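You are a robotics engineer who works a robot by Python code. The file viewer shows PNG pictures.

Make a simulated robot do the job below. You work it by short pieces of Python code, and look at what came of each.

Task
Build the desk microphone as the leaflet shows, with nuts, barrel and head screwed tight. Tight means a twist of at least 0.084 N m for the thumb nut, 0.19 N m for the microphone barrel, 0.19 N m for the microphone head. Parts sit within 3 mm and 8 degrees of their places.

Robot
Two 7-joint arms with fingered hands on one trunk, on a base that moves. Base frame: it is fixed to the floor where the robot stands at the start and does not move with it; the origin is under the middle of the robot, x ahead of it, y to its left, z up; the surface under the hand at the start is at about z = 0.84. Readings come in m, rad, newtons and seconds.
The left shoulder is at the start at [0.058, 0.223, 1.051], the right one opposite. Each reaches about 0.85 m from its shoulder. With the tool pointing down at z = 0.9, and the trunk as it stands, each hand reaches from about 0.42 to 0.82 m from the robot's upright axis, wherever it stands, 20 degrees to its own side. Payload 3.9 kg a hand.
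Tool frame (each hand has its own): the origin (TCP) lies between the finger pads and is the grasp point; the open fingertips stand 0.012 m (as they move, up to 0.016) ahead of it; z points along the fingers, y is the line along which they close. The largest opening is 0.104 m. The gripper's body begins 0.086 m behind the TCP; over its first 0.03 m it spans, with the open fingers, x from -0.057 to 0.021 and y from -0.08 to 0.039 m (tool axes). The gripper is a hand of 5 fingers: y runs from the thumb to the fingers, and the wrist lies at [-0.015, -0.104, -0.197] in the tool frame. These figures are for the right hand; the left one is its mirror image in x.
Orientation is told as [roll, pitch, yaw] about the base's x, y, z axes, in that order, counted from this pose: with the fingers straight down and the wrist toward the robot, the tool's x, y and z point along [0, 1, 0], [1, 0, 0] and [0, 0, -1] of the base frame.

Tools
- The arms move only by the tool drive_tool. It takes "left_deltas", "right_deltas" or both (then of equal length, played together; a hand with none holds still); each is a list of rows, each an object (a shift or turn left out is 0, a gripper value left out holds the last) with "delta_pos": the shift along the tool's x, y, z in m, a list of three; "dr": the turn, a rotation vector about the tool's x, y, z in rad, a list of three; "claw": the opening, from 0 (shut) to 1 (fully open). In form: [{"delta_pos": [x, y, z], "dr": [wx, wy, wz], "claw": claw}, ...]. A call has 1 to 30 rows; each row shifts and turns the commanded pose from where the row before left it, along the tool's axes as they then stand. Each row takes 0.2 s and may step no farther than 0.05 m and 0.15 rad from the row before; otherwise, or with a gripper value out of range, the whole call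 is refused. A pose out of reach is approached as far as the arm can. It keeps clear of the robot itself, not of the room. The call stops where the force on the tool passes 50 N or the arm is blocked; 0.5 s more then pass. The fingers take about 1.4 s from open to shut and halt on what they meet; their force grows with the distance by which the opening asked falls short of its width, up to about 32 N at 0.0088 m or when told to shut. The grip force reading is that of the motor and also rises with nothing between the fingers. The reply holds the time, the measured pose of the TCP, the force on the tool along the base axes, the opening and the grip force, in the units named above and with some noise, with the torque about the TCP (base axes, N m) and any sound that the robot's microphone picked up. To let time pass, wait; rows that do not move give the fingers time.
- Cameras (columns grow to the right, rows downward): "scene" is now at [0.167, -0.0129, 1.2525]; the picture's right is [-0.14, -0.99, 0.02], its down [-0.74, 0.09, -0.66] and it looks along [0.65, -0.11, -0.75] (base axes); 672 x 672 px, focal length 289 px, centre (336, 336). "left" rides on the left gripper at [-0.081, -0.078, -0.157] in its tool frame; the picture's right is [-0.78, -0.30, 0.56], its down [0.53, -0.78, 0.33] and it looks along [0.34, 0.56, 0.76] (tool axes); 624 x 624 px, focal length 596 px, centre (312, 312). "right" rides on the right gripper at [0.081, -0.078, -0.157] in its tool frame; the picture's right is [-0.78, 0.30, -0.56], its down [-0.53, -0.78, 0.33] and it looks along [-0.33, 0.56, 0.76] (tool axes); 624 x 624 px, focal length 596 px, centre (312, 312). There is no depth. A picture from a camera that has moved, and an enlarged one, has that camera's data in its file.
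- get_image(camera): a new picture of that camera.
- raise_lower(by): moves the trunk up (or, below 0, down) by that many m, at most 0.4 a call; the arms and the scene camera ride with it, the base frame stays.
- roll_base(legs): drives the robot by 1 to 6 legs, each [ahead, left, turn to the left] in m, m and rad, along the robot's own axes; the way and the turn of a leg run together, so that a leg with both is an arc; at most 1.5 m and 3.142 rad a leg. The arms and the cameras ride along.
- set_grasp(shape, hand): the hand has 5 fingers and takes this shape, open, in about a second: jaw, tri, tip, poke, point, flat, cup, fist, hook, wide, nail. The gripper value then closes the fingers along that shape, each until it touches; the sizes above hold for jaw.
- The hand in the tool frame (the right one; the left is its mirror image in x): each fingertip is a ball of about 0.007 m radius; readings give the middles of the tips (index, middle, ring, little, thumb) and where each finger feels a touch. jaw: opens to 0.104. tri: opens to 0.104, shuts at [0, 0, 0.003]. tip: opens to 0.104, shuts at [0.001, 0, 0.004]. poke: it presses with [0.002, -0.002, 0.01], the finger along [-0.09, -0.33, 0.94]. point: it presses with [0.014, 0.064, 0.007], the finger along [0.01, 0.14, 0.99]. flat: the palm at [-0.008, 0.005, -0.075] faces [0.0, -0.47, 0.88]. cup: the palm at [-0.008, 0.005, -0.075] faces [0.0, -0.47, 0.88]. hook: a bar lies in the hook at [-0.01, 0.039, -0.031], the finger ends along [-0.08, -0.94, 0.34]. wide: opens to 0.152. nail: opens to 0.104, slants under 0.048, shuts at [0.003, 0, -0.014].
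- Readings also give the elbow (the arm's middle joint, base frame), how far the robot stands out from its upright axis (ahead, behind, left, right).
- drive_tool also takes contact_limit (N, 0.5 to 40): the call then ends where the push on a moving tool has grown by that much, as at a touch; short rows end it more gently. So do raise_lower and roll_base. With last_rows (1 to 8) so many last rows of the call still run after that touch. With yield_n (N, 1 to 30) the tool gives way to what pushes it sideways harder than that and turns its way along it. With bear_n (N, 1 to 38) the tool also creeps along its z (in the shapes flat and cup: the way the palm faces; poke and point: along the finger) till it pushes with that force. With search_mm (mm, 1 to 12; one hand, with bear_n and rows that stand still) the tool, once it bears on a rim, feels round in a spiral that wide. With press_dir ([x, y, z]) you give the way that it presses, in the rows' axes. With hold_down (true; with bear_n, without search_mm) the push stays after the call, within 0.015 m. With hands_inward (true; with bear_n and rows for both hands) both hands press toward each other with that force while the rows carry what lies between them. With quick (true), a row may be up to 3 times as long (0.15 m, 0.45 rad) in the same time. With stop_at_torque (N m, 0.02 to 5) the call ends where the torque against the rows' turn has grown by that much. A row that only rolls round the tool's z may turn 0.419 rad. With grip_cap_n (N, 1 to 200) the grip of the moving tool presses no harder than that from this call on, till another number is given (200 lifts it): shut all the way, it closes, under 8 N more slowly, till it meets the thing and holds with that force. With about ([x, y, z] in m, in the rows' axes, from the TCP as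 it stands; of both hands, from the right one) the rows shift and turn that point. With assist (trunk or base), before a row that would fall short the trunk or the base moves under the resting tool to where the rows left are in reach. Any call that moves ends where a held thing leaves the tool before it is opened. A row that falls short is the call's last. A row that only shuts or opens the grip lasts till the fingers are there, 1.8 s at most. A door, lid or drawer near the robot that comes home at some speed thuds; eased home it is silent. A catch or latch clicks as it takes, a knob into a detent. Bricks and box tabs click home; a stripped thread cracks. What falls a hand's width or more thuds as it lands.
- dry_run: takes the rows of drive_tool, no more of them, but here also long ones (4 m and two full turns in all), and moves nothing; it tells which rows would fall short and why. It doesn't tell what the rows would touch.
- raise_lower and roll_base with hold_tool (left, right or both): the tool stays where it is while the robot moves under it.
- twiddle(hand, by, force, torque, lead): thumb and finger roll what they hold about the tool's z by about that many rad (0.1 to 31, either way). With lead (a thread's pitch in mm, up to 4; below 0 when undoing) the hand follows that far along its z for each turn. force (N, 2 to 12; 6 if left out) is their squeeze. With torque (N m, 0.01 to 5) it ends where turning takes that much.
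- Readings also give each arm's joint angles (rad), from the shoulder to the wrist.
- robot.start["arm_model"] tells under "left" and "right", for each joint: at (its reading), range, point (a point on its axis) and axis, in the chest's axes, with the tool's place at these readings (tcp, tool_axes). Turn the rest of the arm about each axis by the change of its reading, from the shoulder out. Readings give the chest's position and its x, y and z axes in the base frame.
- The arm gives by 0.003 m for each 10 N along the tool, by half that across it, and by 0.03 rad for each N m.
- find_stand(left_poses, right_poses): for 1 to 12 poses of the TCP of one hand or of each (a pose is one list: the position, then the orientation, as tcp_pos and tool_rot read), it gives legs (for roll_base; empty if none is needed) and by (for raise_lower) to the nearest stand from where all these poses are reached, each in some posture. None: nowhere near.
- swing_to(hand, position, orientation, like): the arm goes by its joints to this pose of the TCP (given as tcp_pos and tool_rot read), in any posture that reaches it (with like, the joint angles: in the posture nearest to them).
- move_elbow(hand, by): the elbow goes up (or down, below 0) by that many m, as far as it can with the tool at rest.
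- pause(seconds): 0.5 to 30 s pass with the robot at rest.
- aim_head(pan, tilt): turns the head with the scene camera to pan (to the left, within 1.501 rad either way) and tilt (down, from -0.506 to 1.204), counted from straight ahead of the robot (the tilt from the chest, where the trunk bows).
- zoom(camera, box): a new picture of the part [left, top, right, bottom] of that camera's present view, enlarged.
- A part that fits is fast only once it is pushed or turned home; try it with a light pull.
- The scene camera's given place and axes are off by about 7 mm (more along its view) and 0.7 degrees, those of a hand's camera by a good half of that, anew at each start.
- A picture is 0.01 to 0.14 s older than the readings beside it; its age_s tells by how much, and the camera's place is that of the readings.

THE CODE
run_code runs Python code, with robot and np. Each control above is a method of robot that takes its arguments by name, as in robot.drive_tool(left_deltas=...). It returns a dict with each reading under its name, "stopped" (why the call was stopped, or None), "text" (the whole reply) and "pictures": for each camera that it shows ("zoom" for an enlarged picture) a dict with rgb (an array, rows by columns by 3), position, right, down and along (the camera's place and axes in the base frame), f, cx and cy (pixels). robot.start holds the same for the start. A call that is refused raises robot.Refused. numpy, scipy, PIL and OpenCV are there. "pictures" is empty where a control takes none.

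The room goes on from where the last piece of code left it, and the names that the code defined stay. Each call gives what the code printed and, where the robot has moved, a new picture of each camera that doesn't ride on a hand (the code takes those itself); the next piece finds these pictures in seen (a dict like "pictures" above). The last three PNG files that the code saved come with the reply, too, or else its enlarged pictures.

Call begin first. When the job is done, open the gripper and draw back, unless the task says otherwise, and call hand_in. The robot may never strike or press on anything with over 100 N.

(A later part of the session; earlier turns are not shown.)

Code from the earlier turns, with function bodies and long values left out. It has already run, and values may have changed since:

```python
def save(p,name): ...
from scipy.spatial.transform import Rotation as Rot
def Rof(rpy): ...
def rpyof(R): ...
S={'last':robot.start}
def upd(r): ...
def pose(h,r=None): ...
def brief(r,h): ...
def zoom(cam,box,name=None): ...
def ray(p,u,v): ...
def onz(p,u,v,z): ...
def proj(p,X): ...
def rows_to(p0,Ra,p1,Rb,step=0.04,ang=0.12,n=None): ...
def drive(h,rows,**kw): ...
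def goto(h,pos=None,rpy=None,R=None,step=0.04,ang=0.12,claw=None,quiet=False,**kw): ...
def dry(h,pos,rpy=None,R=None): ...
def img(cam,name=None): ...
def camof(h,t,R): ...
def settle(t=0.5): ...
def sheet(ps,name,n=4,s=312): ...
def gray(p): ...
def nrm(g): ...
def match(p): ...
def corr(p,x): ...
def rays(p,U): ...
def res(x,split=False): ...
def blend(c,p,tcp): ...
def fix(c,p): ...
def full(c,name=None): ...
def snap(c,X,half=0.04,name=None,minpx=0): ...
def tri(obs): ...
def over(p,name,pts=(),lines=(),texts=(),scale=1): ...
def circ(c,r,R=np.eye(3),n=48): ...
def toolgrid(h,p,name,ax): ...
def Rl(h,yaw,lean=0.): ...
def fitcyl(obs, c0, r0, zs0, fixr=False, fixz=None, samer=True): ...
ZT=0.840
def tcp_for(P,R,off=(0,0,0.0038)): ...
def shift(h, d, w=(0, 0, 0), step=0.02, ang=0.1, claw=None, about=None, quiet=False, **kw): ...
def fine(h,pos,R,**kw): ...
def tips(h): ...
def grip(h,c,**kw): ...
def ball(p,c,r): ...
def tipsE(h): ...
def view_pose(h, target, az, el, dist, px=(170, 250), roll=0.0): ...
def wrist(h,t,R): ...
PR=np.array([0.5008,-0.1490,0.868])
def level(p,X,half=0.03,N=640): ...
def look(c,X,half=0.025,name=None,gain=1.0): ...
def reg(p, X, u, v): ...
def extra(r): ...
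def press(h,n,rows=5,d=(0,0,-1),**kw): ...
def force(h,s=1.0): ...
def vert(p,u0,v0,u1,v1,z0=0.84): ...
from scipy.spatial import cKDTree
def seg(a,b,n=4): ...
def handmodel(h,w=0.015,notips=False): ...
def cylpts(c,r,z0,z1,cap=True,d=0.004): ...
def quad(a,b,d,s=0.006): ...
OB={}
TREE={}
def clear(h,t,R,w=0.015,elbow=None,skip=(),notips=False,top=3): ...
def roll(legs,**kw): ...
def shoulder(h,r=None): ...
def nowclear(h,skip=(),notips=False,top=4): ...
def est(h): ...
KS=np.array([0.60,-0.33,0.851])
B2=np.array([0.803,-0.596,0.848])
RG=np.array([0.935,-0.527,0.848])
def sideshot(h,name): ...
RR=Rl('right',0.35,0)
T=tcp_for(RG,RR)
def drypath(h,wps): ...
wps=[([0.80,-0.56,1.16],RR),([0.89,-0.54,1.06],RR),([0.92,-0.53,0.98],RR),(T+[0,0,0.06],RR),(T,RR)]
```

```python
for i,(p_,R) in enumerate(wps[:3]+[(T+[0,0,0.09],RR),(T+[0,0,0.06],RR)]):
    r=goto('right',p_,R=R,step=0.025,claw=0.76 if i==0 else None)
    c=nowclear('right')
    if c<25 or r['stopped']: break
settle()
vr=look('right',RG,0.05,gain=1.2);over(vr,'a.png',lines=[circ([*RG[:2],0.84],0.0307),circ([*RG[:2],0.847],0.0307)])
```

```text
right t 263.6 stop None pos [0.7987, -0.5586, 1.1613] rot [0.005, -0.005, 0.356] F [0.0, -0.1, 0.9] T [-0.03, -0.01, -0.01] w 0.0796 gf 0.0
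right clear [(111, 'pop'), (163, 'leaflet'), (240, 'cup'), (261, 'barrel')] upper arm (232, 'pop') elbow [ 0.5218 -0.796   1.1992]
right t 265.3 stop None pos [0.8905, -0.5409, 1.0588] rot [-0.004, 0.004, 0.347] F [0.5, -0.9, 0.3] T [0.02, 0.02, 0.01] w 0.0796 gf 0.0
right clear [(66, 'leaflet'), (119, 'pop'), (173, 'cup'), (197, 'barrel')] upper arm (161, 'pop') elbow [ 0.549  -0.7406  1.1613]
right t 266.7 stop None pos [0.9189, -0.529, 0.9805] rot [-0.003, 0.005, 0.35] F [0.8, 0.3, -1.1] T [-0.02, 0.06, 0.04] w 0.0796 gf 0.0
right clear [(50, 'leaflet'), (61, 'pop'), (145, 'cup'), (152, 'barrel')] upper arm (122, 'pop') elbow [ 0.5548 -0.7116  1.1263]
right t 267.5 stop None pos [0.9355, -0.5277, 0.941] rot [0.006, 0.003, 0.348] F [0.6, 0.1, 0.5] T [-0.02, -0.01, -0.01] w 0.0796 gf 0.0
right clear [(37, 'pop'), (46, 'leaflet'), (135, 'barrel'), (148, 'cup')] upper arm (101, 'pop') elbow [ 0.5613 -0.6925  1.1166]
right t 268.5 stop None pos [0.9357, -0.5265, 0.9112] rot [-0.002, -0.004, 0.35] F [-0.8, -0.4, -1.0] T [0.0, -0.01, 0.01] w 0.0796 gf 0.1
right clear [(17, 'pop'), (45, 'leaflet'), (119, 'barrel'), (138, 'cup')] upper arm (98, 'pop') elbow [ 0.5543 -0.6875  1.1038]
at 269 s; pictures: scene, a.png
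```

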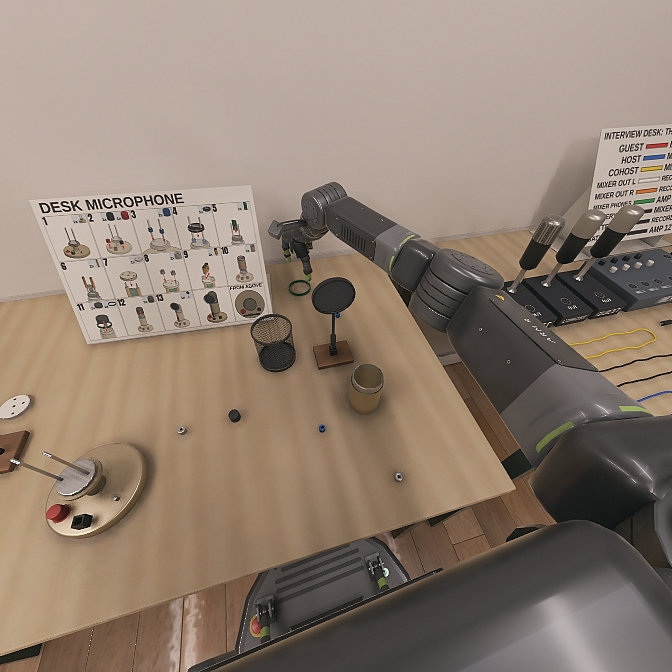

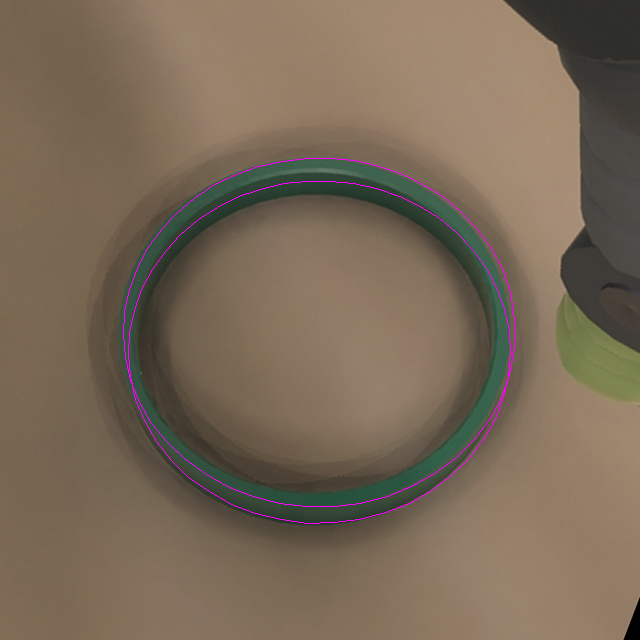

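```python
t,R=est('right');e=np.array(S['last']['right_elbow']);wv=wrist('right',t,R)
p=snap('scene',(e+wv)/2+[0,0.02,-0.02],0.2)
over(p,'a.png',lines=[ball(p,c,0.04) for c in seg(wv,e,7)],pts=seg(wv,e,7))
for yaw,lean in [(0.35,0),(0.55,0),(0.35,0.15),(0.1,0.25),(0.2,0.2),(0.0,0.35),(-0.2,0.45)]:
    R=Rl('right',yaw,lean);T_=tcp_for(RG,R)
    print(yaw,lean,wrist('right',T_,R),clear('right',T_,R,0.078,elbow=e+[0,0,-0.025]),dry('right',T_,R=R).split('\n')[0][:120])
print(shoulder('right'))
```

```text
0.35 0 [ 0.8424 -0.5768  1.0488] [(-10, 'pop'), (46, 'leaflet'), (87, 'cup')] every row is in reach
0.55 0 [ 0.8542 -0.5941  1.0488] [(1, 'pop'), (38, 'leaflet'), (89, 'cup')] every row is in reach
0.35 0.15 [ 0.8527 -0.6048  1.0443] [(4, 'pop'), (49, 'leaflet'), (92, 'barrel')] every row is in reach
0.1 0.25 [ 0.8379 -0.6013  1.0388] [(-2, 'pop'), (61, 'leaflet'), (90, 'barrel')] every row is in reach
0.2 0.2 [ 0.8439 -0.6012  1.0418] [(0, 'pop'), (56, 'leaflet'), (91, 'barrel')] every row is in reach
0.0 0.35 [ 0.831  -0.6099  1.0315] [(-1, 'pop'), (66, 'leaflet'), (89, 'barrel')] every row is in reach
-0.2 0.45 [ 0.813  -0.6052  1.0223] [(-8, 'pop'), (75, 'leaflet'), (86, 'barrel')] every row is in reach
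[ 0.2369 -0.6325  1.1586]
at 269 s; pictures: scene, a.png
```

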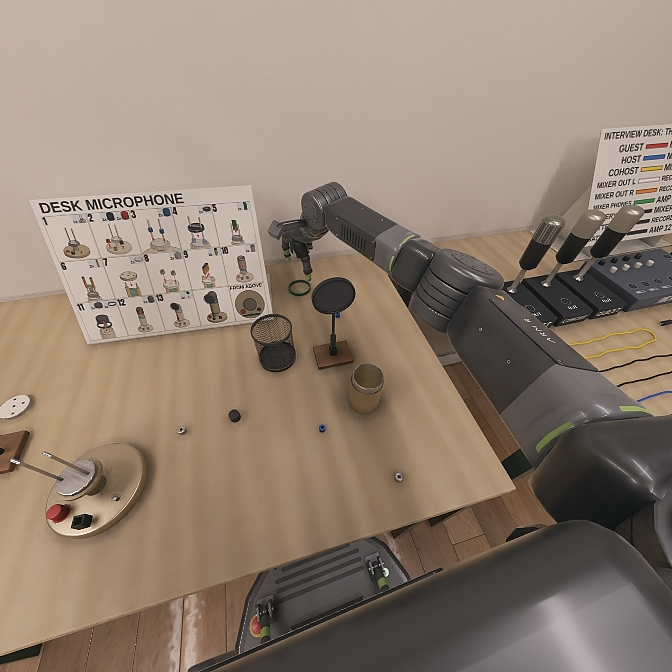

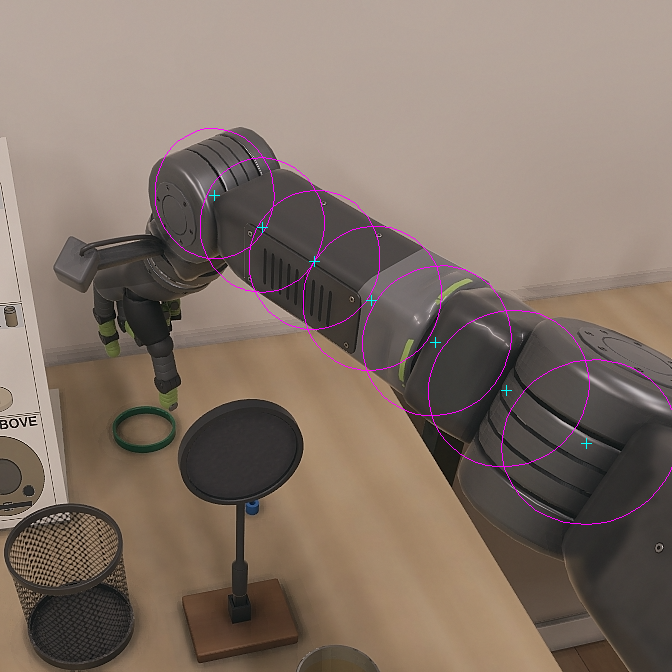

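```python
def clear(h,t,R,w=0.015,elbow=None,skip=(),notips=False,top=3):
    sp=handmodel(h,w,notips);C=t+sp[:,:3]@R.T;r=sp[:,3]
    if elbow is not None:
        wv=wrist(h,t,R);fa=np.array(seg(wv,elbow,15));C=np.vstack([C,fa]);r=np.r_[r,[0.043]*12,0.05,0.06,0.068]
    out=[]
    for k,P in OB.items():
        if k in skip: continue
        if k not in TREE or TREE[k][0] is not P: TREE[k]=(P,cKDTree(P))
        out.append((round(float((TREE[k][1].query(C)[0]-r).min())*1000),k))
    return sorted(out)[:top]
RG[:2]=[0.9347,-0.5266]
RR=Rl('right',0.52,0);T=tcp_for(RG,RR)
goto('right',T+[0,0,0.06],R=RR);nowclear('right')
upd(robot.move_elbow(hand='right',by=0.025));nowclear('right')
goto('right',T+[0,0,0.035],R=RR,step=0.01);c=nowclear('right')
if c>18:
    fine('right',T+[0,0,0.015],RR,step=0.01);nowclear('right')
settle()
vr=look('right',RG,0.06,gain=1.2);over(vr,'a.png',lines=[circ([*RG[:2],0.84],0.0307),circ([*RG[:2],0.847],0.0307)])
print(S['last']['right_fingertips'])
```

```text
right t 269.7 stop None pos [0.9355, -0.5256, 0.912] rot [-0.004, 0.002, 0.523] F [-1.4, -0.7, -0.7] T [0.04, -0.01, -0.01] w 0.0796 gf 0.1
right clear [(37, 'leaflet'), (39, 'pop'), (119, 'barrel'), (140, 'cup')] upper arm (89, 'pop') elbow [ 0.5577 -0.677   1.1032]
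right clear [(37, 'leaflet'), (49, 'pop'), (141, 'cup'), (142, 'barrel')] upper arm (100, 'pop') elbow [ 0.5607 -0.6813  1.1264]
right t 271.7 stop None pos [0.9347, -0.5252, 0.8859] rot [-0.002, -0.002, 0.524] F [0.7, 0.0, -0.2] T [-0.03, -0.01, 0.04] w 0.0796 gf 0.0
right clear [(35, 'pop'), (37, 'leaflet'), (116, 'cup'), (132, 'barrel')] upper arm (97, 'pop') elbow [ 0.5567 -0.6787  1.1171]
right t 273.1 stop None pos [0.9348, -0.5269, 0.8661] rot [-0.001, 0.001, 0.522] F [-0.9, 0.2, 0.4] T [0.02, 0.0, -0.02] w 0.0796 gf 0.0
right clear [(22, 'pop'), (38, 'leaflet'), (100, 'cup'), (116, 'barrel')] upper arm (84, 'pop') elbow [ 0.5613 -0.6722  1.1026]
[[-0.0001, 0.0471, 0.0034], [-0.0088, -0.0041, -0.0464], [-0.024, -0.0071, -0.0552], [-0.0358, -0.0083, -0.0621], [-0.0001, -0.0475, 0.0027]]
at 274 s; pictures: scene, a.png
```

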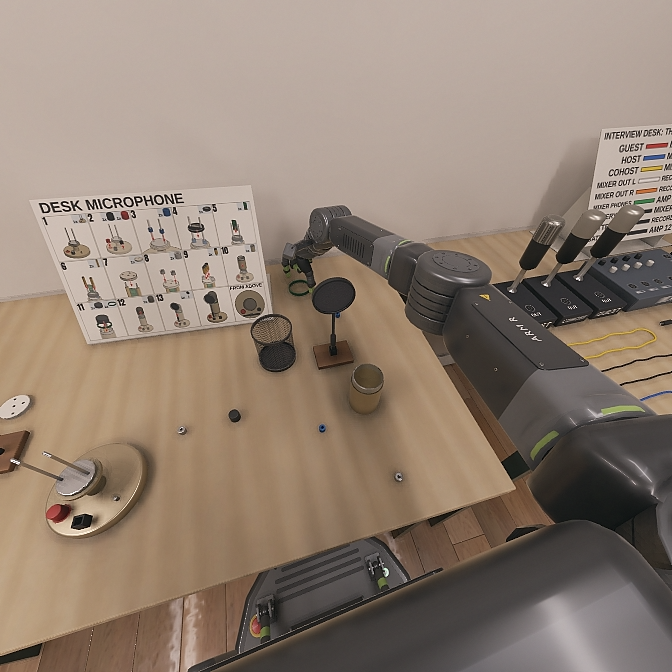

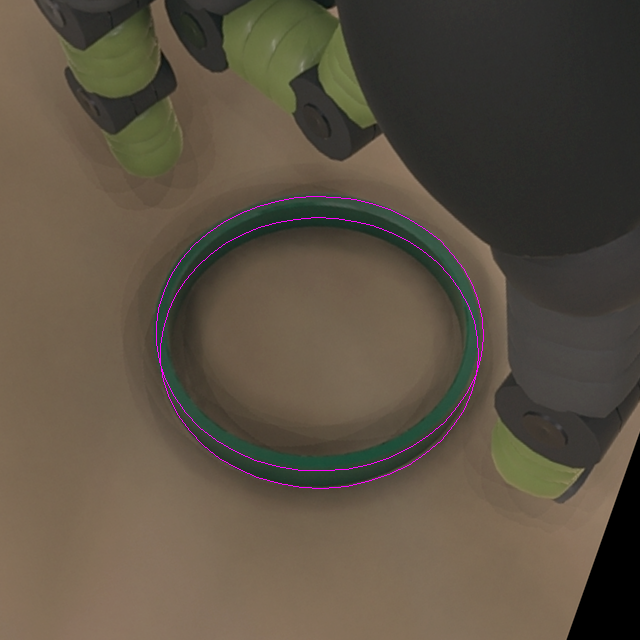

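```python
upd(robot.move_elbow(hand='right',by=0.02));nowclear('right')
grip('right',0.67)
r=shift('right',[0,0,-0.018],step=0.002,contact_limit=2.5);nowclear('right')
print([l for l in r['text'].split('\n') if 'touch' in l])
force('right')
grip('right',0.0,grip_cap_n=6)
force('right')
shift('right',[0,0,0.024],step=0.008)
t,R=est('right');vr=look('right',t,0.05,'a.png',gain=1.3)
```

```text
right clear [(27, 'pop'), (38, 'leaflet'), (100, 'cup'), (131, 'barrel')] upper arm (90, 'pop') elbow [ 0.5614 -0.6702  1.119 ]
right t 275.5 stop None pos [0.9347, -0.527, 0.8658] rot [0.003, -0.005, 0.521] F [-0.5, -0.4, 0.3] T [0.01, 0.02, 0.02] w 0.0672 gf 0.0
['right_fingertips: [[-0.0005, 0.043, 0.0042], [-0.0088, -0.0041, -0.0464], [-0.0247, -0.0065, -0.0559], [-0.0358, -0.0083, -0.0621], [-0.0005, -0.0421, 0.003]]']
right t 277.9 stop stopped in row 9 (right hand): the force on the tool changed by as much as was asked; the commanded pose now lies on the row's line, as far along as the tool got pos [0.9358, -0.5262, 0.8507] rot [0.003, -0.005, 0.523] F [-0.6, 0.3, 1.7] T [0.01, 0.02, 0.03] w 0.0679 gf 0.0
right clear [(16, 'pop'), (40, 'leaflet'), (88, 'cup'), (119, 'barrel')] upper arm (83, 'pop') elbow [ 0.5604 -0.6633  1.1091]
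['right_touch: [[0.0024, 0.0457, 0.011], -, -, -, [0.0041, -0.0469, 0.0108]]']
F [-0.08, 0.28, 0.88] pos [0.9359, -0.5263, 0.8507]
right t 279.7 stop None pos [0.9361, -0.5263, 0.8511] rot [0.003, -0.005, 0.521] F [0.5, 0.2, 1.6] T [0.02, -0.01, 0.01] w 0.0579 gf 4.3
['right_fingertips: [[0.0002, 0.035, 0.0029], [-0.0088, -0.0041, -0.0464], [-0.0247, -0.0065, -0.0559], [-0.0358, -0.0083, -0.0621], [0.0, -0.0382, 0.0029]]', 'right_touch: [[0.0007, 0.0332, 0.0063], -, -, -, [0.0021, -0.0341, 0.0061]]']
F [0.39, 0.17, 1.45] pos [0.9347, -0.5276, 0.8512]
right t 281.8 stop None pos [0.9341, -0.527, 0.8744] rot [0.003, -0.004, 0.523] F [0.1, 0.3, -0.2] T [0.0, 0.0, -0.02] w 0.055 gf 6.1
at 282 s; pictures: scene, a.png
```

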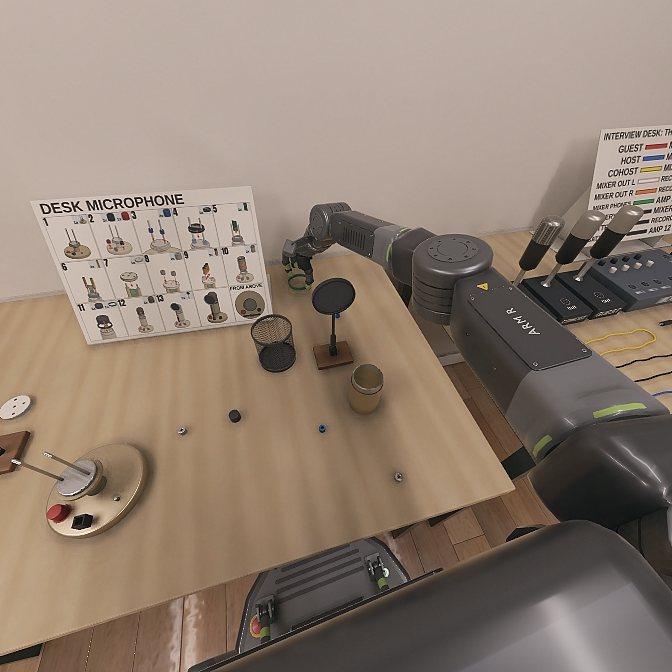

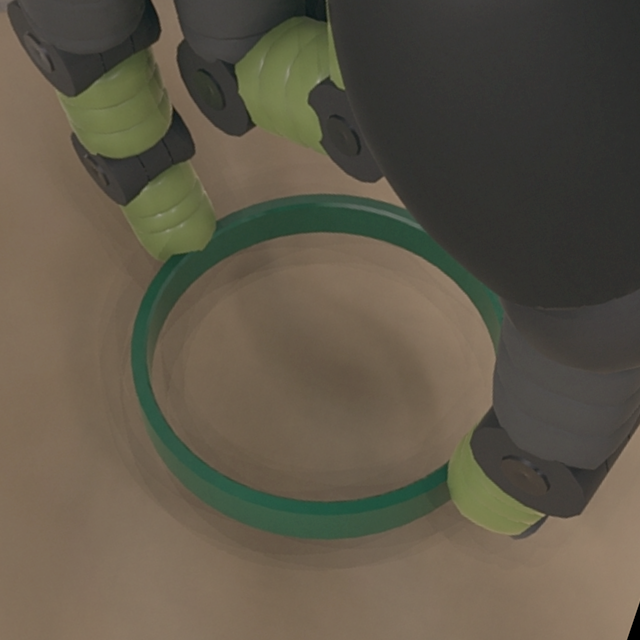

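```python
goto('right',[0.934,-0.527,0.94],step=0.02);nowclear('right')
goto('right',[0.91,-0.53,1.0],step=0.02);nowclear('right')
goto('right',[0.88,-0.54,1.07],step=0.02);nowclear('right')
goto('right',[0.83,-0.53,1.13],step=0.02);nowclear('right')
RR=Rl('right',0.5,0);RS=np.array([0.71,-0.27,0.847]);T=tcp_for(RS,RR)
goto('right',[0.71,-0.33,1.13],R=RR,step=0.025);nowclear('right')
for dz in [0.2,0.12,0.06,0.015]:
    r=goto('right',T+[0,0,dz],R=RR,step=0.02)
    c=nowclear('right')
    if c<18 or r['stopped']: break
else:
    shift('right',[0,0,-0.02],step=0.0015,contact_limit=2.5)
    force('right')
    t,R=est('right');vr=look('right',t,0.05,'a.png',gain=1.3)
```

```text
right t 282.9 stop None pos [0.936, -0.5272, 0.9406] rot [0.003, -0.006, 0.521] F [0.8, -0.3, -0.6] T [-0.02, 0.01, 0.0] w 0.055 gf 5.8
right clear [(43, 'leaflet'), (75, 'pop'), (161, 'cup'), (174, 'barrel')] upper arm (121, 'pop') elbow [ 0.5587 -0.6854  1.1593]
right t 284.2 stop None pos [0.9096, -0.5287, 1.0014] rot [0.002, -0.006, 0.521] F [0.0, 0.3, -0.6] T [0.0, 0.0, -0.01] w 0.0543 gf 6.2
right clear [(47, 'leaflet'), (124, 'pop'), (157, 'cup'), (213, 'popblock')] upper arm (175, 'pop') elbow [ 0.5504 -0.7244  1.2051]
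right t 285.6 stop None pos [0.8796, -0.5403, 1.0705] rot [0.003, -0.006, 0.521] F [0.0, -0.4, -0.1] T [0.01, 0.03, -0.01] w 0.0548 gf 5.7
right clear [(74, 'leaflet'), (146, 'pop'), (183, 'cup'), (246, 'popblock')] upper arm (225, 'pop') elbow [ 0.5345 -0.7566  1.2414]
right t 286.8 stop None pos [0.8286, -0.5295, 1.1305] rot [0.002, -0.006, 0.521] F [0.6, -0.1, -0.2] T [0.02, -0.01, 0.0] w 0.0542 gf 6.2
right clear [(119, 'pop'), (123, 'leaflet'), (209, 'cup'), (277, 'barrel')] upper arm (276, 'pop') elbow [ 0.5066 -0.7823  1.2766]
right t 289.4 stop None pos [0.7112, -0.3292, 1.1293] rot [-0.001, 0.0, 0.495] F [0.5, 0.7, 0.1] T [0.01, 0.03, 0.03] w 0.0542 gf 6.6
right clear [(178, 'pop'), (193, 'cup'), (219, 'leaflet'), (282, 'rodR')] upper arm (267, 'pop') elbow [ 0.5137 -0.6774  1.3332]
right t 291.0 stop None pos [0.7102, -0.2698, 1.0506] rot [0.005, 0.001, 0.502] F [0.6, 0.0, -0.2] T [0.01, 0.02, -0.05] w 0.0542 gf 5.6
right clear [(152, 'cup'), (185, 'leaflet'), (203, 'pop'), (211, 'rodR')] upper arm (217, 'pop') elbow [ 0.533  -0.6212  1.3024]
right t 292.4 stop None pos [0.7092, -0.2714, 0.9695] rot [-0.004, 0.0, 0.505] F [-0.3, 0.8, -1.3] T [0.0, 0.01, 0.04] w 0.0542 gf 6.1
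right clear [(106, 'cup'), (146, 'leaflet'), (154, 'pop'), (161, 'rodR')] upper arm (184, 'pop') elbow [ 0.5452 -0.6082  1.2744]
right t 293.4 stop None pos [0.7112, -0.2705, 0.911] rot [-0.001, 0.0, 0.495] F [0.3, 0.4, 0.1] T [0.01, 0.0, 0.02] w 0.0542 gf 5.5
right clear [(82, 'cup'), (111, 'pop'), (114, 'leaflet'), (120, 'rodR')] upper arm (139, 'pop') elbow [ 0.5588 -0.6088  1.2273]
right t 294.7 stop None pos [0.7085, -0.2694, 0.8671] rot [0.003, -0.001, 0.504] F [-0.5, -0.2, 0.0] T [0.04, -0.01, -0.02] w 0.0545 gf 6.2
right clear [(70, 'cup'), (81, 'pop'), (99, 'rodR'), (100, 'leaflet')] upper arm (104, 'pop') elbow [ 0.5641 -0.6081  1.1868]
right t 297.9 stop stopped in row 13 (right hand): the force on the tool changed by as much as was asked; the commanded pose now lies on the row's line, as far along as the tool got pos [0.7088, -0.2691, 0.8515] rot [-0.001, -0.001, 0.502] F [0.6, 0.2, 1.0] T [0.0, -0.02, -0.04] w 0.0545 gf 5.5
F [0.33, -0.11, 1.28] pos [0.7087, -0.2691, 0.8515]
at 299 s; pictures: scene, a.png
```

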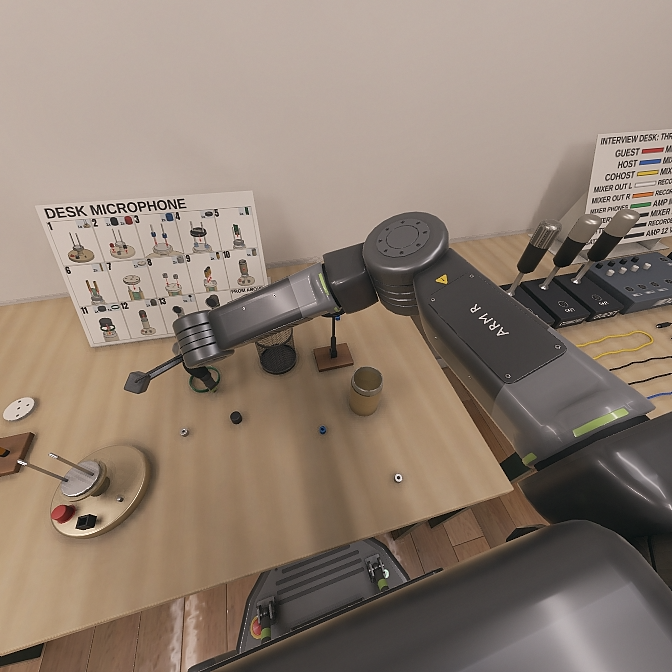

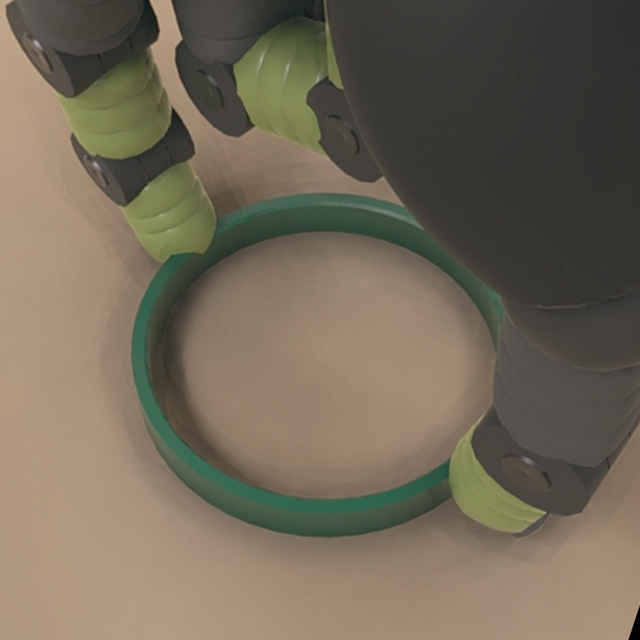

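```python
grip('right',0.72)
shift('right',[0,0,0.03],step=0.01)
goto('right',[0.70,-0.29,1.15],step=0.04,claw=0.24);nowclear('right')
RR=Rl('right',1.35,0);T=tcp_for(B2,RR)
goto('right',[0.78,-0.61,1.16],R=RR);nowclear('right')
for dz in [0.22,0.15,0.09,0.04]:
    r=goto('right',T+[0,0,dz],R=RR,step=0.02)
    c=nowclear('right')
    if c<18 or r['stopped']: break
settle()
vr=look('right',B2,0.02,gain=1.2);over(vr,'a.png',lines=[circ([*B2[:2],0.84],0.006),circ([*B2[:2],0.85],0.006)])
```

```text
right t 300.4 stop None pos [0.7087, -0.2691, 0.851] rot [-0.001, -0.001, 0.502] F [0.0, 0.0, 0.8] T [-0.02, -0.04, 0.02] w 0.0762 gf 0.0
['right_fingertips: [[0.0008, 0.045, 0.0047], [-0.0087, -0.0043, -0.0465], [-0.0255, -0.0066, -0.0563], [-0.0375, -0.0076, -0.0629], [0.0007, -0.0456, 0.003]]']
right t 301.4 stop None pos [0.7083, -0.2697, 0.8823] rot [-0.001, -0.001, 0.502] F [0.8, 0.2, -0.2] T [-0.02, -0.02, 0.0] w 0.0761 gf 0.0
right t 303.4 stop None pos [0.702, -0.2894, 1.148] rot [0.001, -0.001, 0.502] F [-0.1, 0.4, -0.4] T [0.03, 0.0, 0.0] w 0.0249 gf 0.1
right clear [(226, 'cup'), (228, 'pop'), (245, 'leaflet'), (262, 'rodR')] upper arm (230, 'pop') elbow [ 0.5299 -0.6404  1.311 ]
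right t 306.2 stop None pos [0.7816, -0.6107, 1.1617] rot [0.006, 0.004, 1.349] F [-0.1, 0.3, 0.4] T [0.02, 0.0, -0.01] w 0.0249 gf 0.0
right clear [(134, 'pop'), (217, 'leaflet'), (251, 'cup'), (289, 'barrel')] upper arm (259, 'pop') elbow [ 0.5124 -0.802   1.2318]
right t 307.7 stop None pos [0.8022, -0.5954, 1.0704] rot [0.0, -0.002, 1.351] F [0.2, 0.4, -0.3] T [0.0, 0.0, 0.01] w 0.0248 gf 0.1
right clear [(107, 'pop'), (162, 'leaflet'), (174, 'cup'), (224, 'popblock')] upper arm (234, 'pop') elbow [ 0.5168 -0.802   1.1891]
right t 309.1 stop None pos [0.804, -0.5962, 1.0031] rot [0.001, -0.002, 1.351] F [-0.7, -0.4, 0.2] T [0.02, 0.01, 0.02] w 0.0248 gf 0.1
right clear [(99, 'pop'), (134, 'cup'), (143, 'leaflet'), (165, 'popblock')] upper arm (222, 'barrel') elbow [ 0.5156 -0.8088  1.1569]
right t 310.4 stop None pos [0.8019, -0.5957, 0.9416] rot [0.001, -0.002, 1.351] F [0.2, -0.1, -0.2] T [0.0, -0.03, 0.0] w 0.0248 gf 0.0
right clear [(80, 'pop'), (109, 'cup'), (116, 'popblock'), (132, 'leaflet')] upper arm (213, 'barrel') elbow [ 0.5114 -0.8177  1.1308]
right t 311.3 stop None pos [0.8036, -0.5962, 0.8911] rot [0.001, -0.002, 1.351] F [0.0, -0.8, 1.2] T [0.03, 0.03, -0.01] w 0.0248 gf 0.0
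right clear [(54, 'pop'), (90, 'popblock'), (103, 'cup'), (126, 'leaflet')] upper arm (192, 'barrel') elbow [ 0.5139 -0.8102  1.1038]
at 312 s; pictures: scene, a.png
```

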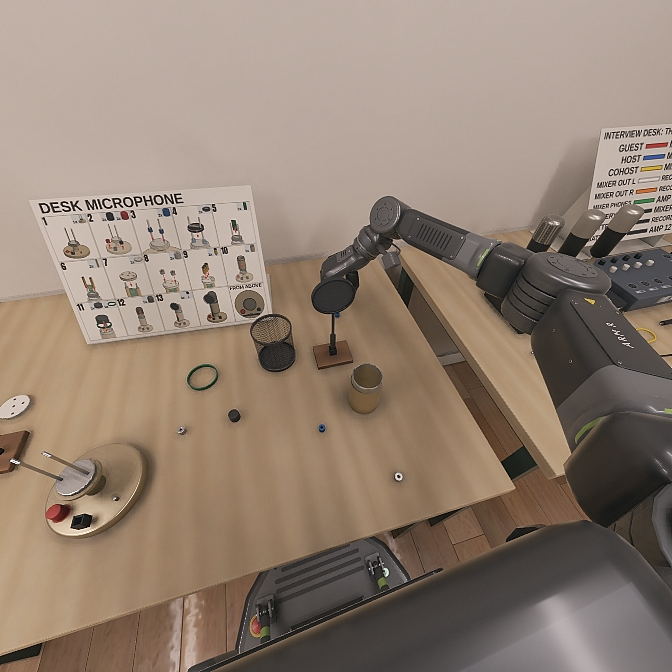

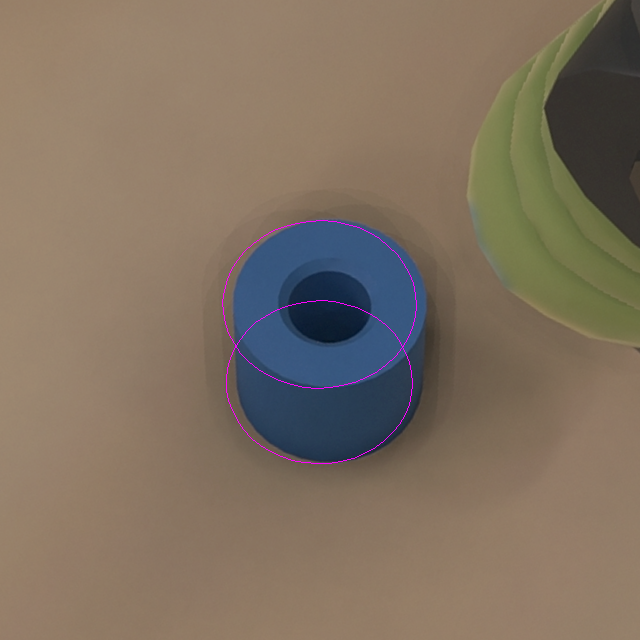

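```python
def touches(r,h): print([l for l in r['text'].split('\n') if l.startswith(h+'_touch')])
def pick_low(h,P,R,cap=6,pre=None,back=0.0005,lift=0.024,off=(0,0,0.0038)):
    # P: xy of the part (in the frame of the latest hand picture); go down until the nails touch, back off, shut, lift
    t,Ra=est(h);T=tcp_for([P[0],P[1],ZT+0.0072],R,off);D=T-t
    shift(h,D+[0,0,0.006],Rot.from_matrix(R@Ra.T).as_rotvec(),step=0.008,claw=pre)
    r=shift(h,[0,0,-0.012],step=0.0015,contact_limit=2.0);touches(r,h)
    if back: shift(h,[0,0,back],quiet=True)
    force(h,0.5)
    grip(h,0.0,grip_cap_n=cap)
    r=force(h,0.6)
    if lift: r=shift(h,[0,0,lift],step=0.008);touches(r,h)
P=onz(vr,330,303,0.85);print(P)
pick_low('right',P,RR)
t,R=est('right');vr=look('right',t+[0,0,-0.005],0.02,'a.png',gain=1.3)
```

```text
[ 0.8034 -0.5965  0.85  ]
right t 313.2 stop None pos [0.8028, -0.5956, 0.8573] rot [-0.006, 0.007, 1.348] F [0.3, 0.3, -0.4] T [0.01, 0.03, -0.01] w 0.0248 gf 0.1
right t 314.9 stop stopped in row 6 (right hand): the force on the tool changed by as much as was asked; the commanded pose now lies on the row's line, as far along as the tool got pos [0.8043, -0.5958, 0.8518] rot [-0.005, 0.007, 1.351] F [-0.1, -1.0, 1.1] T [0.03, -0.06, -0.01] w 0.0249 gf 0.1
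['right_touch: [[0.0033, 0.0212, 0.0114], -, -, -, -]']
F [0.16, -0.35, 1.55] pos [0.8044, -0.5966, 0.8534]
right t 317.7 stop None pos [0.8022, -0.5959, 0.853] rot [-0.006, 0.005, 1.351] F [0.5, -0.1, 0.9] T [0.01, 0.0, 0.02] w 0.0046 gf 5.9
['right_fingertips: [[0.0009, 0.0087, 0.0046], [-0.0085, -0.0042, -0.0528], [-0.0251, -0.0069, -0.0614], [-0.0362, -0.0086, -0.0668], [-0.001, -0.0114, 0.0027]]', 'right_touch: [[-0.0002, 0.0049, 0.0057], -, -, -, [-0.0004, -0.0063, 0.003]]']
F [0.05, -0.21, 0.65] pos [0.8026, -0.5959, 0.8531]
right t 319.3 stop None pos [0.8037, -0.5969, 0.8764] rot [-0.006, 0.007, 1.347] F [0.4, 0.9, 0.3] T [0.01, -0.03, -0.04] w 0.0029 gf 6.1
['right_touch: [[0.0013, 0.004, 0.005], -, -, -, [0.0002, -0.0071, 0.0039]]']
at 319 s; pictures: scene, a.png
```

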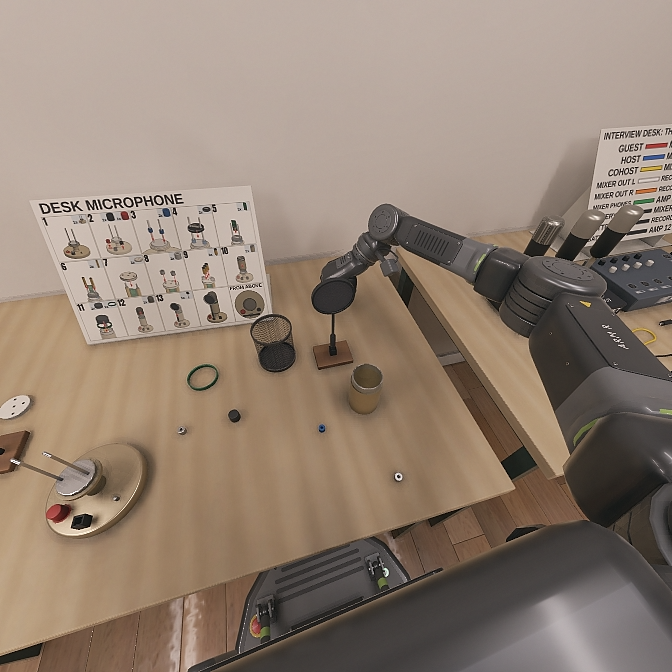

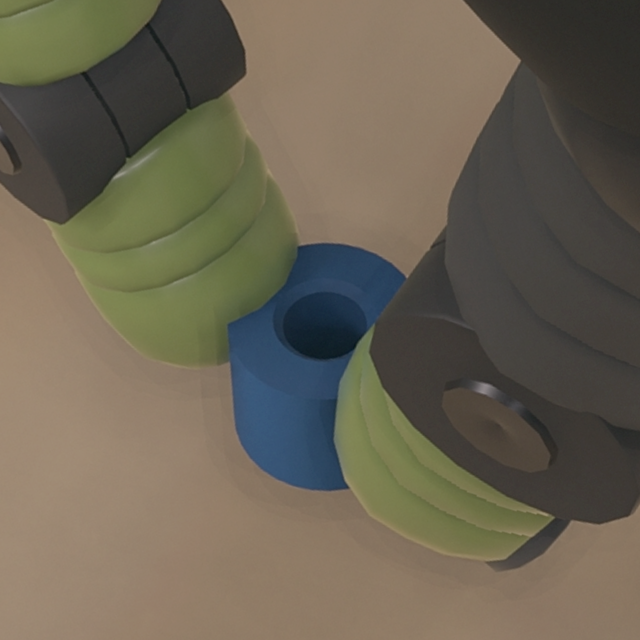

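```python
goto('right',[0.803,-0.60,1.0],step=0.02);nowclear('right')
goto('right',[0.79,-0.61,1.17],step=0.03);nowclear('right')
goto('right',[0.70,-0.62,1.19],[0,0,0.7],step=0.03);nowclear('right')
roll([[-0.19,0,0],[0,0.335,-0.011]])
robot.aim_head(pan=-0.05,tilt=0.8)
print(pose('right'),S['last']['right_grip_width'])
```

```text
right t 321.2 stop None pos [0.8035, -0.6005, 1.0005] rot [-0.006, 0.007, 1.347] F [0.4, 0.3, -0.7] T [0.02, -0.02, -0.01] w 0.003 gf 6.2
right clear [(99, 'pop'), (142, 'cup'), (146, 'leaflet'), (163, 'popblock')] upper arm (222, 'barrel') elbow [ 0.516  -0.8126  1.1533]
right t 323.4 stop None pos [0.7889, -0.6098, 1.1705] rot [-0.007, 0.01, 1.352] F [0.8, 0.5, 0.2] T [0.01, 0.01, 0.0] w 0.003 gf 6.2
right clear [(146, 'pop'), (216, 'leaflet'), (264, 'cup'), (295, 'barrel')] upper arm (254, 'pop') elbow [ 0.5165 -0.7901  1.2408]
right t 325.2 stop None pos [0.6993, -0.6194, 1.1905] rot [0.006, -0.004, 0.695] F [0.6, -0.7, -0.1] T [-0.04, 0.01, -0.03] w 0.0044 gf 5.9
right clear [(131, 'pop'), (270, 'barrel'), (281, 'cup'), (307, 'leaflet')] upper arm (293, 'barrel') elbow [ 0.4336 -0.882   1.2501]
None [0.0196, -0.0754, -0.006] [0.544, 0.383, 0.58, 0.543] [0.1664, 0.4303, 1.2645] [0.237, -0.5524, 1.2478]
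(array([ 0.5052, -0.2908,  1.1898]), array([[-0.6319,  0.775 , -0.0021],
       [ 0.775 ,  0.6319,  0.0073],
       [ 0.007 ,  0.003 , -1.    ]])) 0.0044
at 330 s; pictures: scene
```

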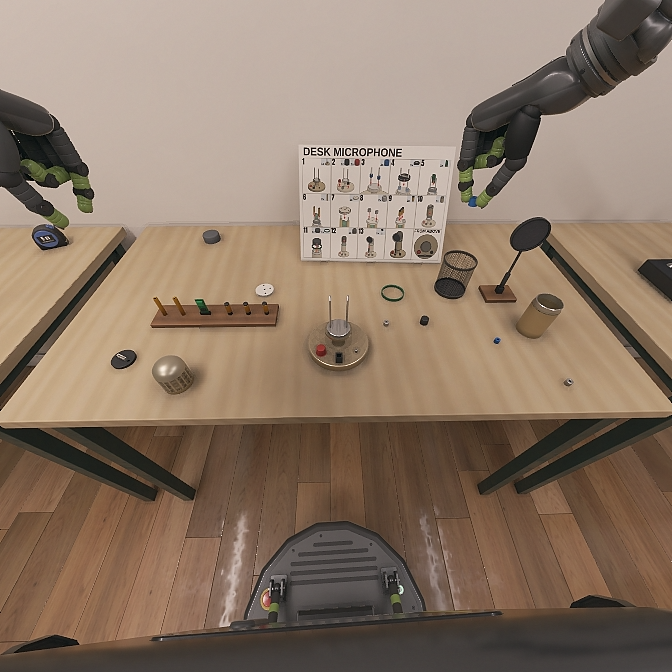

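```python
def approach(h,T,R,dzs=(0.15,0.08,0.03),lim=15,skip=(),claw=None):
    for i,dz in enumerate(dzs):
        r=goto(h,T+[0,0,dz],R=R,step=0.04 if i==0 else 0.02,quiet=True,claw=claw if i==0 else None)
        c=nowclear(h,skip=skip,top=3)
        if c<lim or r['stopped']:
            brief(r,h);return False
    brief(r,h);return True
RR=Rl('right',0.6,0);SS=np.array([0.49,0.04,0.848]);T=tcp_for(SS,RR)
print(clear('right',T,RR),dry('right',T,R=RR)[:150])
goto('right',[0.49,-0.1,1.12],R=RR)
if approach('right',T,RR,(0.22,0.12,0.06,0.012)):
    shift('right',[0,0,-0.018],step=0.0015,contact_limit=2.0)
    force('right')
    t,R=est('right');vr=look('right',t+[0,0,-0.005],0.02,'a.png',gain=1.3)
```

```text
[(58, 'stand'), (79, 'rodL'), (81, 'rack')] every row is in reach
right fingertips at the last pose, as now bent (base frame): [[0.497, 0.047, 0.847], [0.493, 0.032, 0.911], [0.5, 0.016, 0.918],
right t 332.1 stop None pos [0.49, -0.1015, 1.1198] rot [-0.004, -0.001, 0.6] F [-0.3, -0.4, -0.2] T [0.02, 0.03, 0.0] w 0.0047 gf 5.7
right clear [(147, 'rodL'), (174, 'rodR'), (199, 'stand')] upper arm (296, 'rodR') elbow [ 0.3549 -0.3296  1.2565]
right clear [(96, 'rodL'), (126, 'stand'), (130, 'rodR')] upper arm (264, 'rodR') elbow [ 0.3645 -0.3299  1.2159]
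right clear [(84, 'rodL'), (93, 'stand'), (112, 'rodR')] upper arm (236, 'rodR') elbow [ 0.3675 -0.3254  1.1773]
right clear [(65, 'stand'), (78, 'rodL'), (87, 'rack')] upper arm (214, 'rodR') elbow [ 0.3721 -0.3206  1.1467]
right t 337.9 stop None pos [0.4906, 0.0393, 0.8641] rot [0.003, 0.004, 0.598] F [-0.5, 0.0, -0.2] T [0.0, 0.01, -0.03] w 0.0014 gf 5.7
right t 340.4 stop stopped in row 10 (right hand): the force on the tool changed by as much as was asked; the commanded pose now lies on the row's line, as far along as the tool got pos [0.4902, 0.0394, 0.8527] rot [0.003, 0.004, 0.598] F [-0.2, -0.8, 0.8] T [0.02, 0.01, 0.0] w 0.0034 gf 6.7
F [-0.05, -0.05, 0.89] pos [0.4905, 0.0391, 0.8528]
at 341 s; pictures: scene, a.png
```

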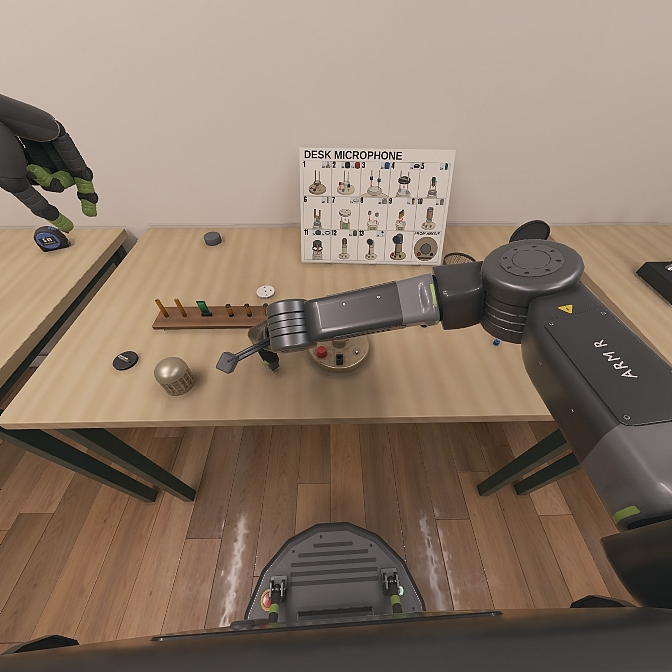

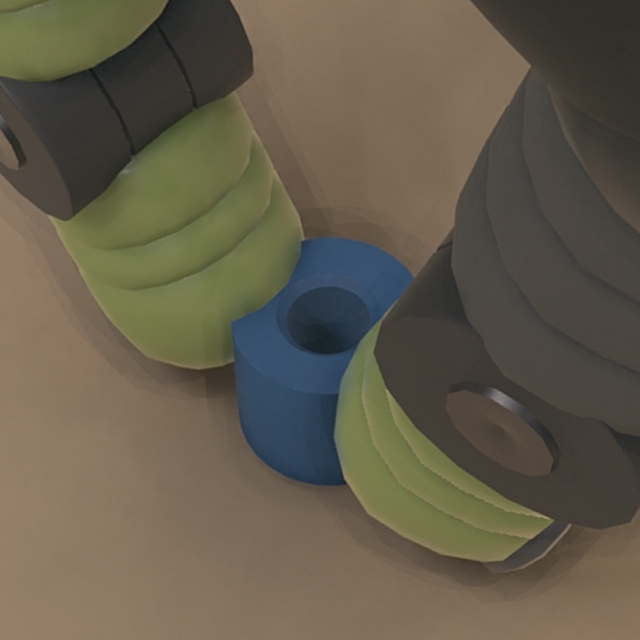

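```python
grip('right',0.22)
shift('right',[0,0,0.03],step=0.01);settle()
vr=look('right',SS,0.02,'b.png',gain=1.3)
goto('right',[0.49,0.03,1.10]);
RR=Rl('right',-0.1,0.25);KS=np.array([0.598,-0.33,0.851]);T=tcp_for(KS,RR)
goto('right',[0.56,-0.3,1.10],R=RR,claw=0.33)
if approach('right',T,RR,(0.15,0.08,0.035)):
    settle()
    vr=look('right',KS,0.03,gain=1.4);over(vr,'a.png',lines=[circ([*KS[:2],0.84],0.01),circ([*KS[:2],0.856],0.0094)])
```

```text
right t 343.0 stop None pos [0.4903, 0.0393, 0.8524] rot [0.003, 0.004, 0.598] F [-0.3, 0.0, -0.2] T [-0.02, 0.01, 0.03] w 0.0237 gf 0.0
['right_fingertips: [[0.0002, 0.0181, 0.0044], [-0.0093, -0.0042, -0.0487], [-0.0254, -0.0067, -0.0582], [-0.0367, -0.0084, -0.0639], [-0.0002, -0.0193, 0.003]]']
right t 344.1 stop None pos [0.4897, 0.0392, 0.883] rot [0.003, 0.004, 0.598] F [-0.9, -0.1, 0.6] T [-0.03, 0.01, 0.02] w 0.0235 gf 0.1
right t 346.3 stop None pos [0.4882, 0.029, 1.0995] rot [0.001, -0.002, 0.598] F [-0.8, 0.3, 0.7] T [-0.02, -0.01, 0.02] w 0.0235 gf 0.2
right t 349.3 stop None pos [0.5614, -0.2995, 1.0982] rot [0.254, 0.004, -0.095] F [-0.8, 0.7, -0.8] T [-0.02, -0.01, 0.01] w 0.0343 gf 0.0
right clear [(114, 'cup'), (119, 'pop'), (192, 'barrel')] upper arm (314, 'barrel') elbow [ 0.2423 -0.5634  1.1862]
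right clear [(65, 'cup'), (109, 'pop'), (158, 'popblock')] upper arm (295, 'barrel') elbow [ 0.2462 -0.5614  1.1627]
right clear [(57, 'cup'), (121, 'pop'), (131, 'popblock')] upper arm (282, 'barrel') elbow [ 0.2478 -0.5584  1.1428]
right t 352.8 stop None pos [0.5973, -0.3309, 0.889] rot [0.251, 0.001, -0.103] F [0.4, -0.7, 0.3] T [0.0, -0.01, 0.0] w 0.0343 gf 0.1
at 353 s; pictures: scene, b.png, a.png
```

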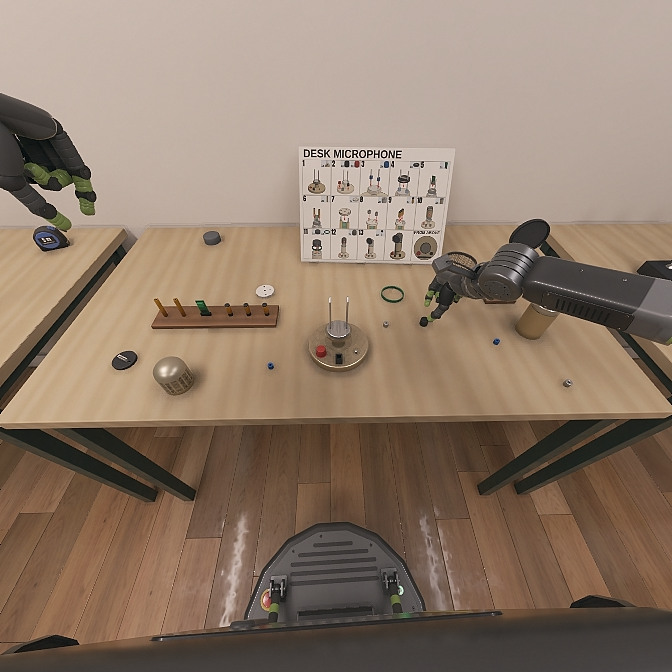

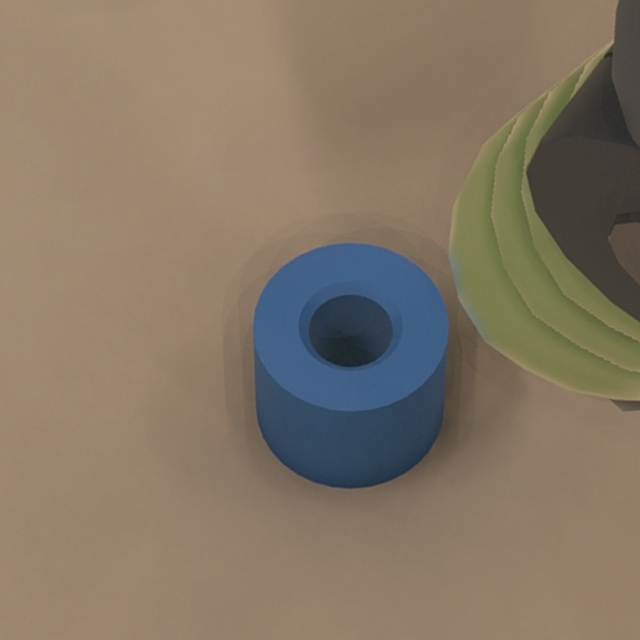

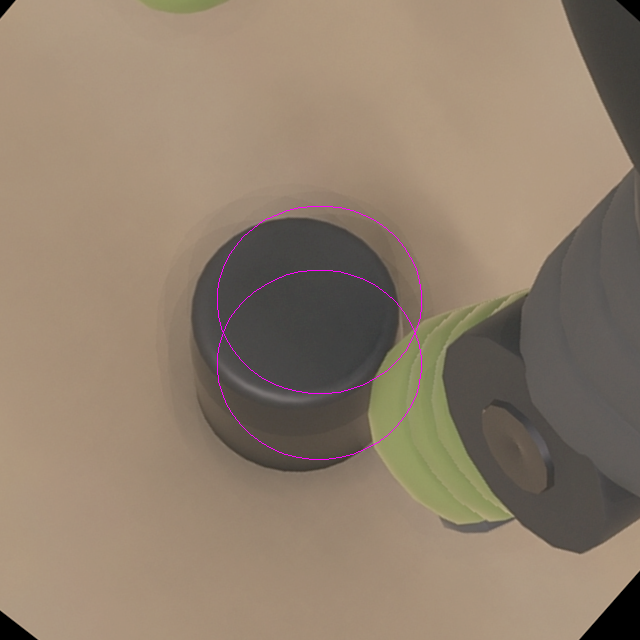

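```python
c,r_,zs=fitcyl([(vr,0,[(297,471),(230,448)]),(vr,1,[(296,218),(193,312),(398,312)])],KS,0.01,[0.84,0.856],fixz=[0,1],samer=False)
KS=np.array([*c,0.852]);t,R=est('right');D=tcp_for(KS,RR)-t
shift('right',D+[0,0,0.012],Rot.from_matrix(RR@R.T).as_rotvec(),step=0.01)
shift('right',[0,0,-0.012],step=0.004,contact_limit=3)
grip('right',0.0,grip_cap_n=10)
shift('right',[0,0,0.03],step=0.008)
RR2=Rl('right',-0.35,0.25)
T=tcp_for(PR+[0,0,0.012+0.006],RR2)
print(clear('right',T-[0,0,0.014],RR2,0.02,notips=True))
goto('right',[0.52,-0.25,0.93],R=RR2,step=0.03);nowclear('right')
t,R=view_pose('left',PR,-1.1,0.38,0.38);print(t,clear('left',t,R),dry('left',t,R=R)[:100])
goto('left',t+[0,0,0.14],R=R);goto('left',t,R=R,step=0.03);nowclear('left')
```

```text
c [ 0.5982 -0.3275] r [0.0099 0.0094] z [0.84  0.856] rms mm 0.005
right t 354.4 stop None pos [0.5974, -0.3286, 0.8679] rot [0.25, 0.001, -0.093] F [-0.1, 0.5, 0.5] T [0.02, -0.03, 0.01] w 0.0343 gf 0.1
right t 355.6 stop None pos [0.5972, -0.3288, 0.8557] rot [0.25, 0.001, -0.093] F [0.7, 0.5, -0.2] T [0.01, 0.0, 0.03] w 0.0343 gf 0.1
right t 356.9 stop None pos [0.597, -0.3292, 0.8557] rot [0.25, 0.001, -0.093] F [-0.1, 0.1, 1.5] T [-0.02, 0.02, -0.01] w 0.0168 gf 9.9
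['right_fingertips: [[0.0006, 0.0126, 0.0045], [-0.0092, -0.0034, -0.0505], [-0.0256, -0.007, -0.0576], [-0.0359, -0.0082, -0.0644], [-0.0001, -0.015, 0.0031]]', 'right_touch: [[-0.0004, 0.0097, 0.0041], -, -, -, [0.0001, -0.0113, 0.0032]]']
right t 358.2 stop None pos [0.596, -0.328, 0.8861] rot [0.25, 0.001, -0.093] F [0.3, -0.7, -1.3] T [0.01, 0.04, -0.02] w 0.0145 gf 9.4
[(12, 'stand'), (25, 'rodR'), (58, 'rodL')]
right t 359.5 stop None pos [0.5214, -0.2491, 0.9294] rot [0.254, -0.002, -0.355] F [0.5, -0.3, -0.7] T [-0.01, 0.01, -0.02] w 0.0145 gf 10.1
right clear [(85, 'stand'), (106, 'rodR'), (139, 'rodL'), (178, 'cup')] upper arm (274, 'barrel') elbow [ 0.2655 -0.5439  1.1506]
[0.4722 0.0526 0.9219] [(49, 'head'), (107, 'stand'), (134, 'rodL')] every row is in reach
left fingertips at the last pose, as now bent (base frame): [[0.479, 0.038, 0.
left t 361.9 stop None pos [0.4727, 0.0533, 1.0621] rot [-0.042, -0.611, -1.159] F [0.6, 0.3, 0.2] T [0.02, 0.0, 0.01] w 0.0193 gf 0.0
left t 363.3 stop None pos [0.4726, 0.0497, 0.9225] rot [-0.04, -0.608, -1.159] F [0.0, -0.1, -0.3] T [-0.01, -0.05, 0.0] w 0.0193 gf 0.1
left clear [(50, 'head'), (104, 'stand'), (129, 'rodL'), (148, 'rack')] upper arm (279, 'head') elbow [0.1866 0.4323 1.0874]
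at 363 s; pictures: scene
```

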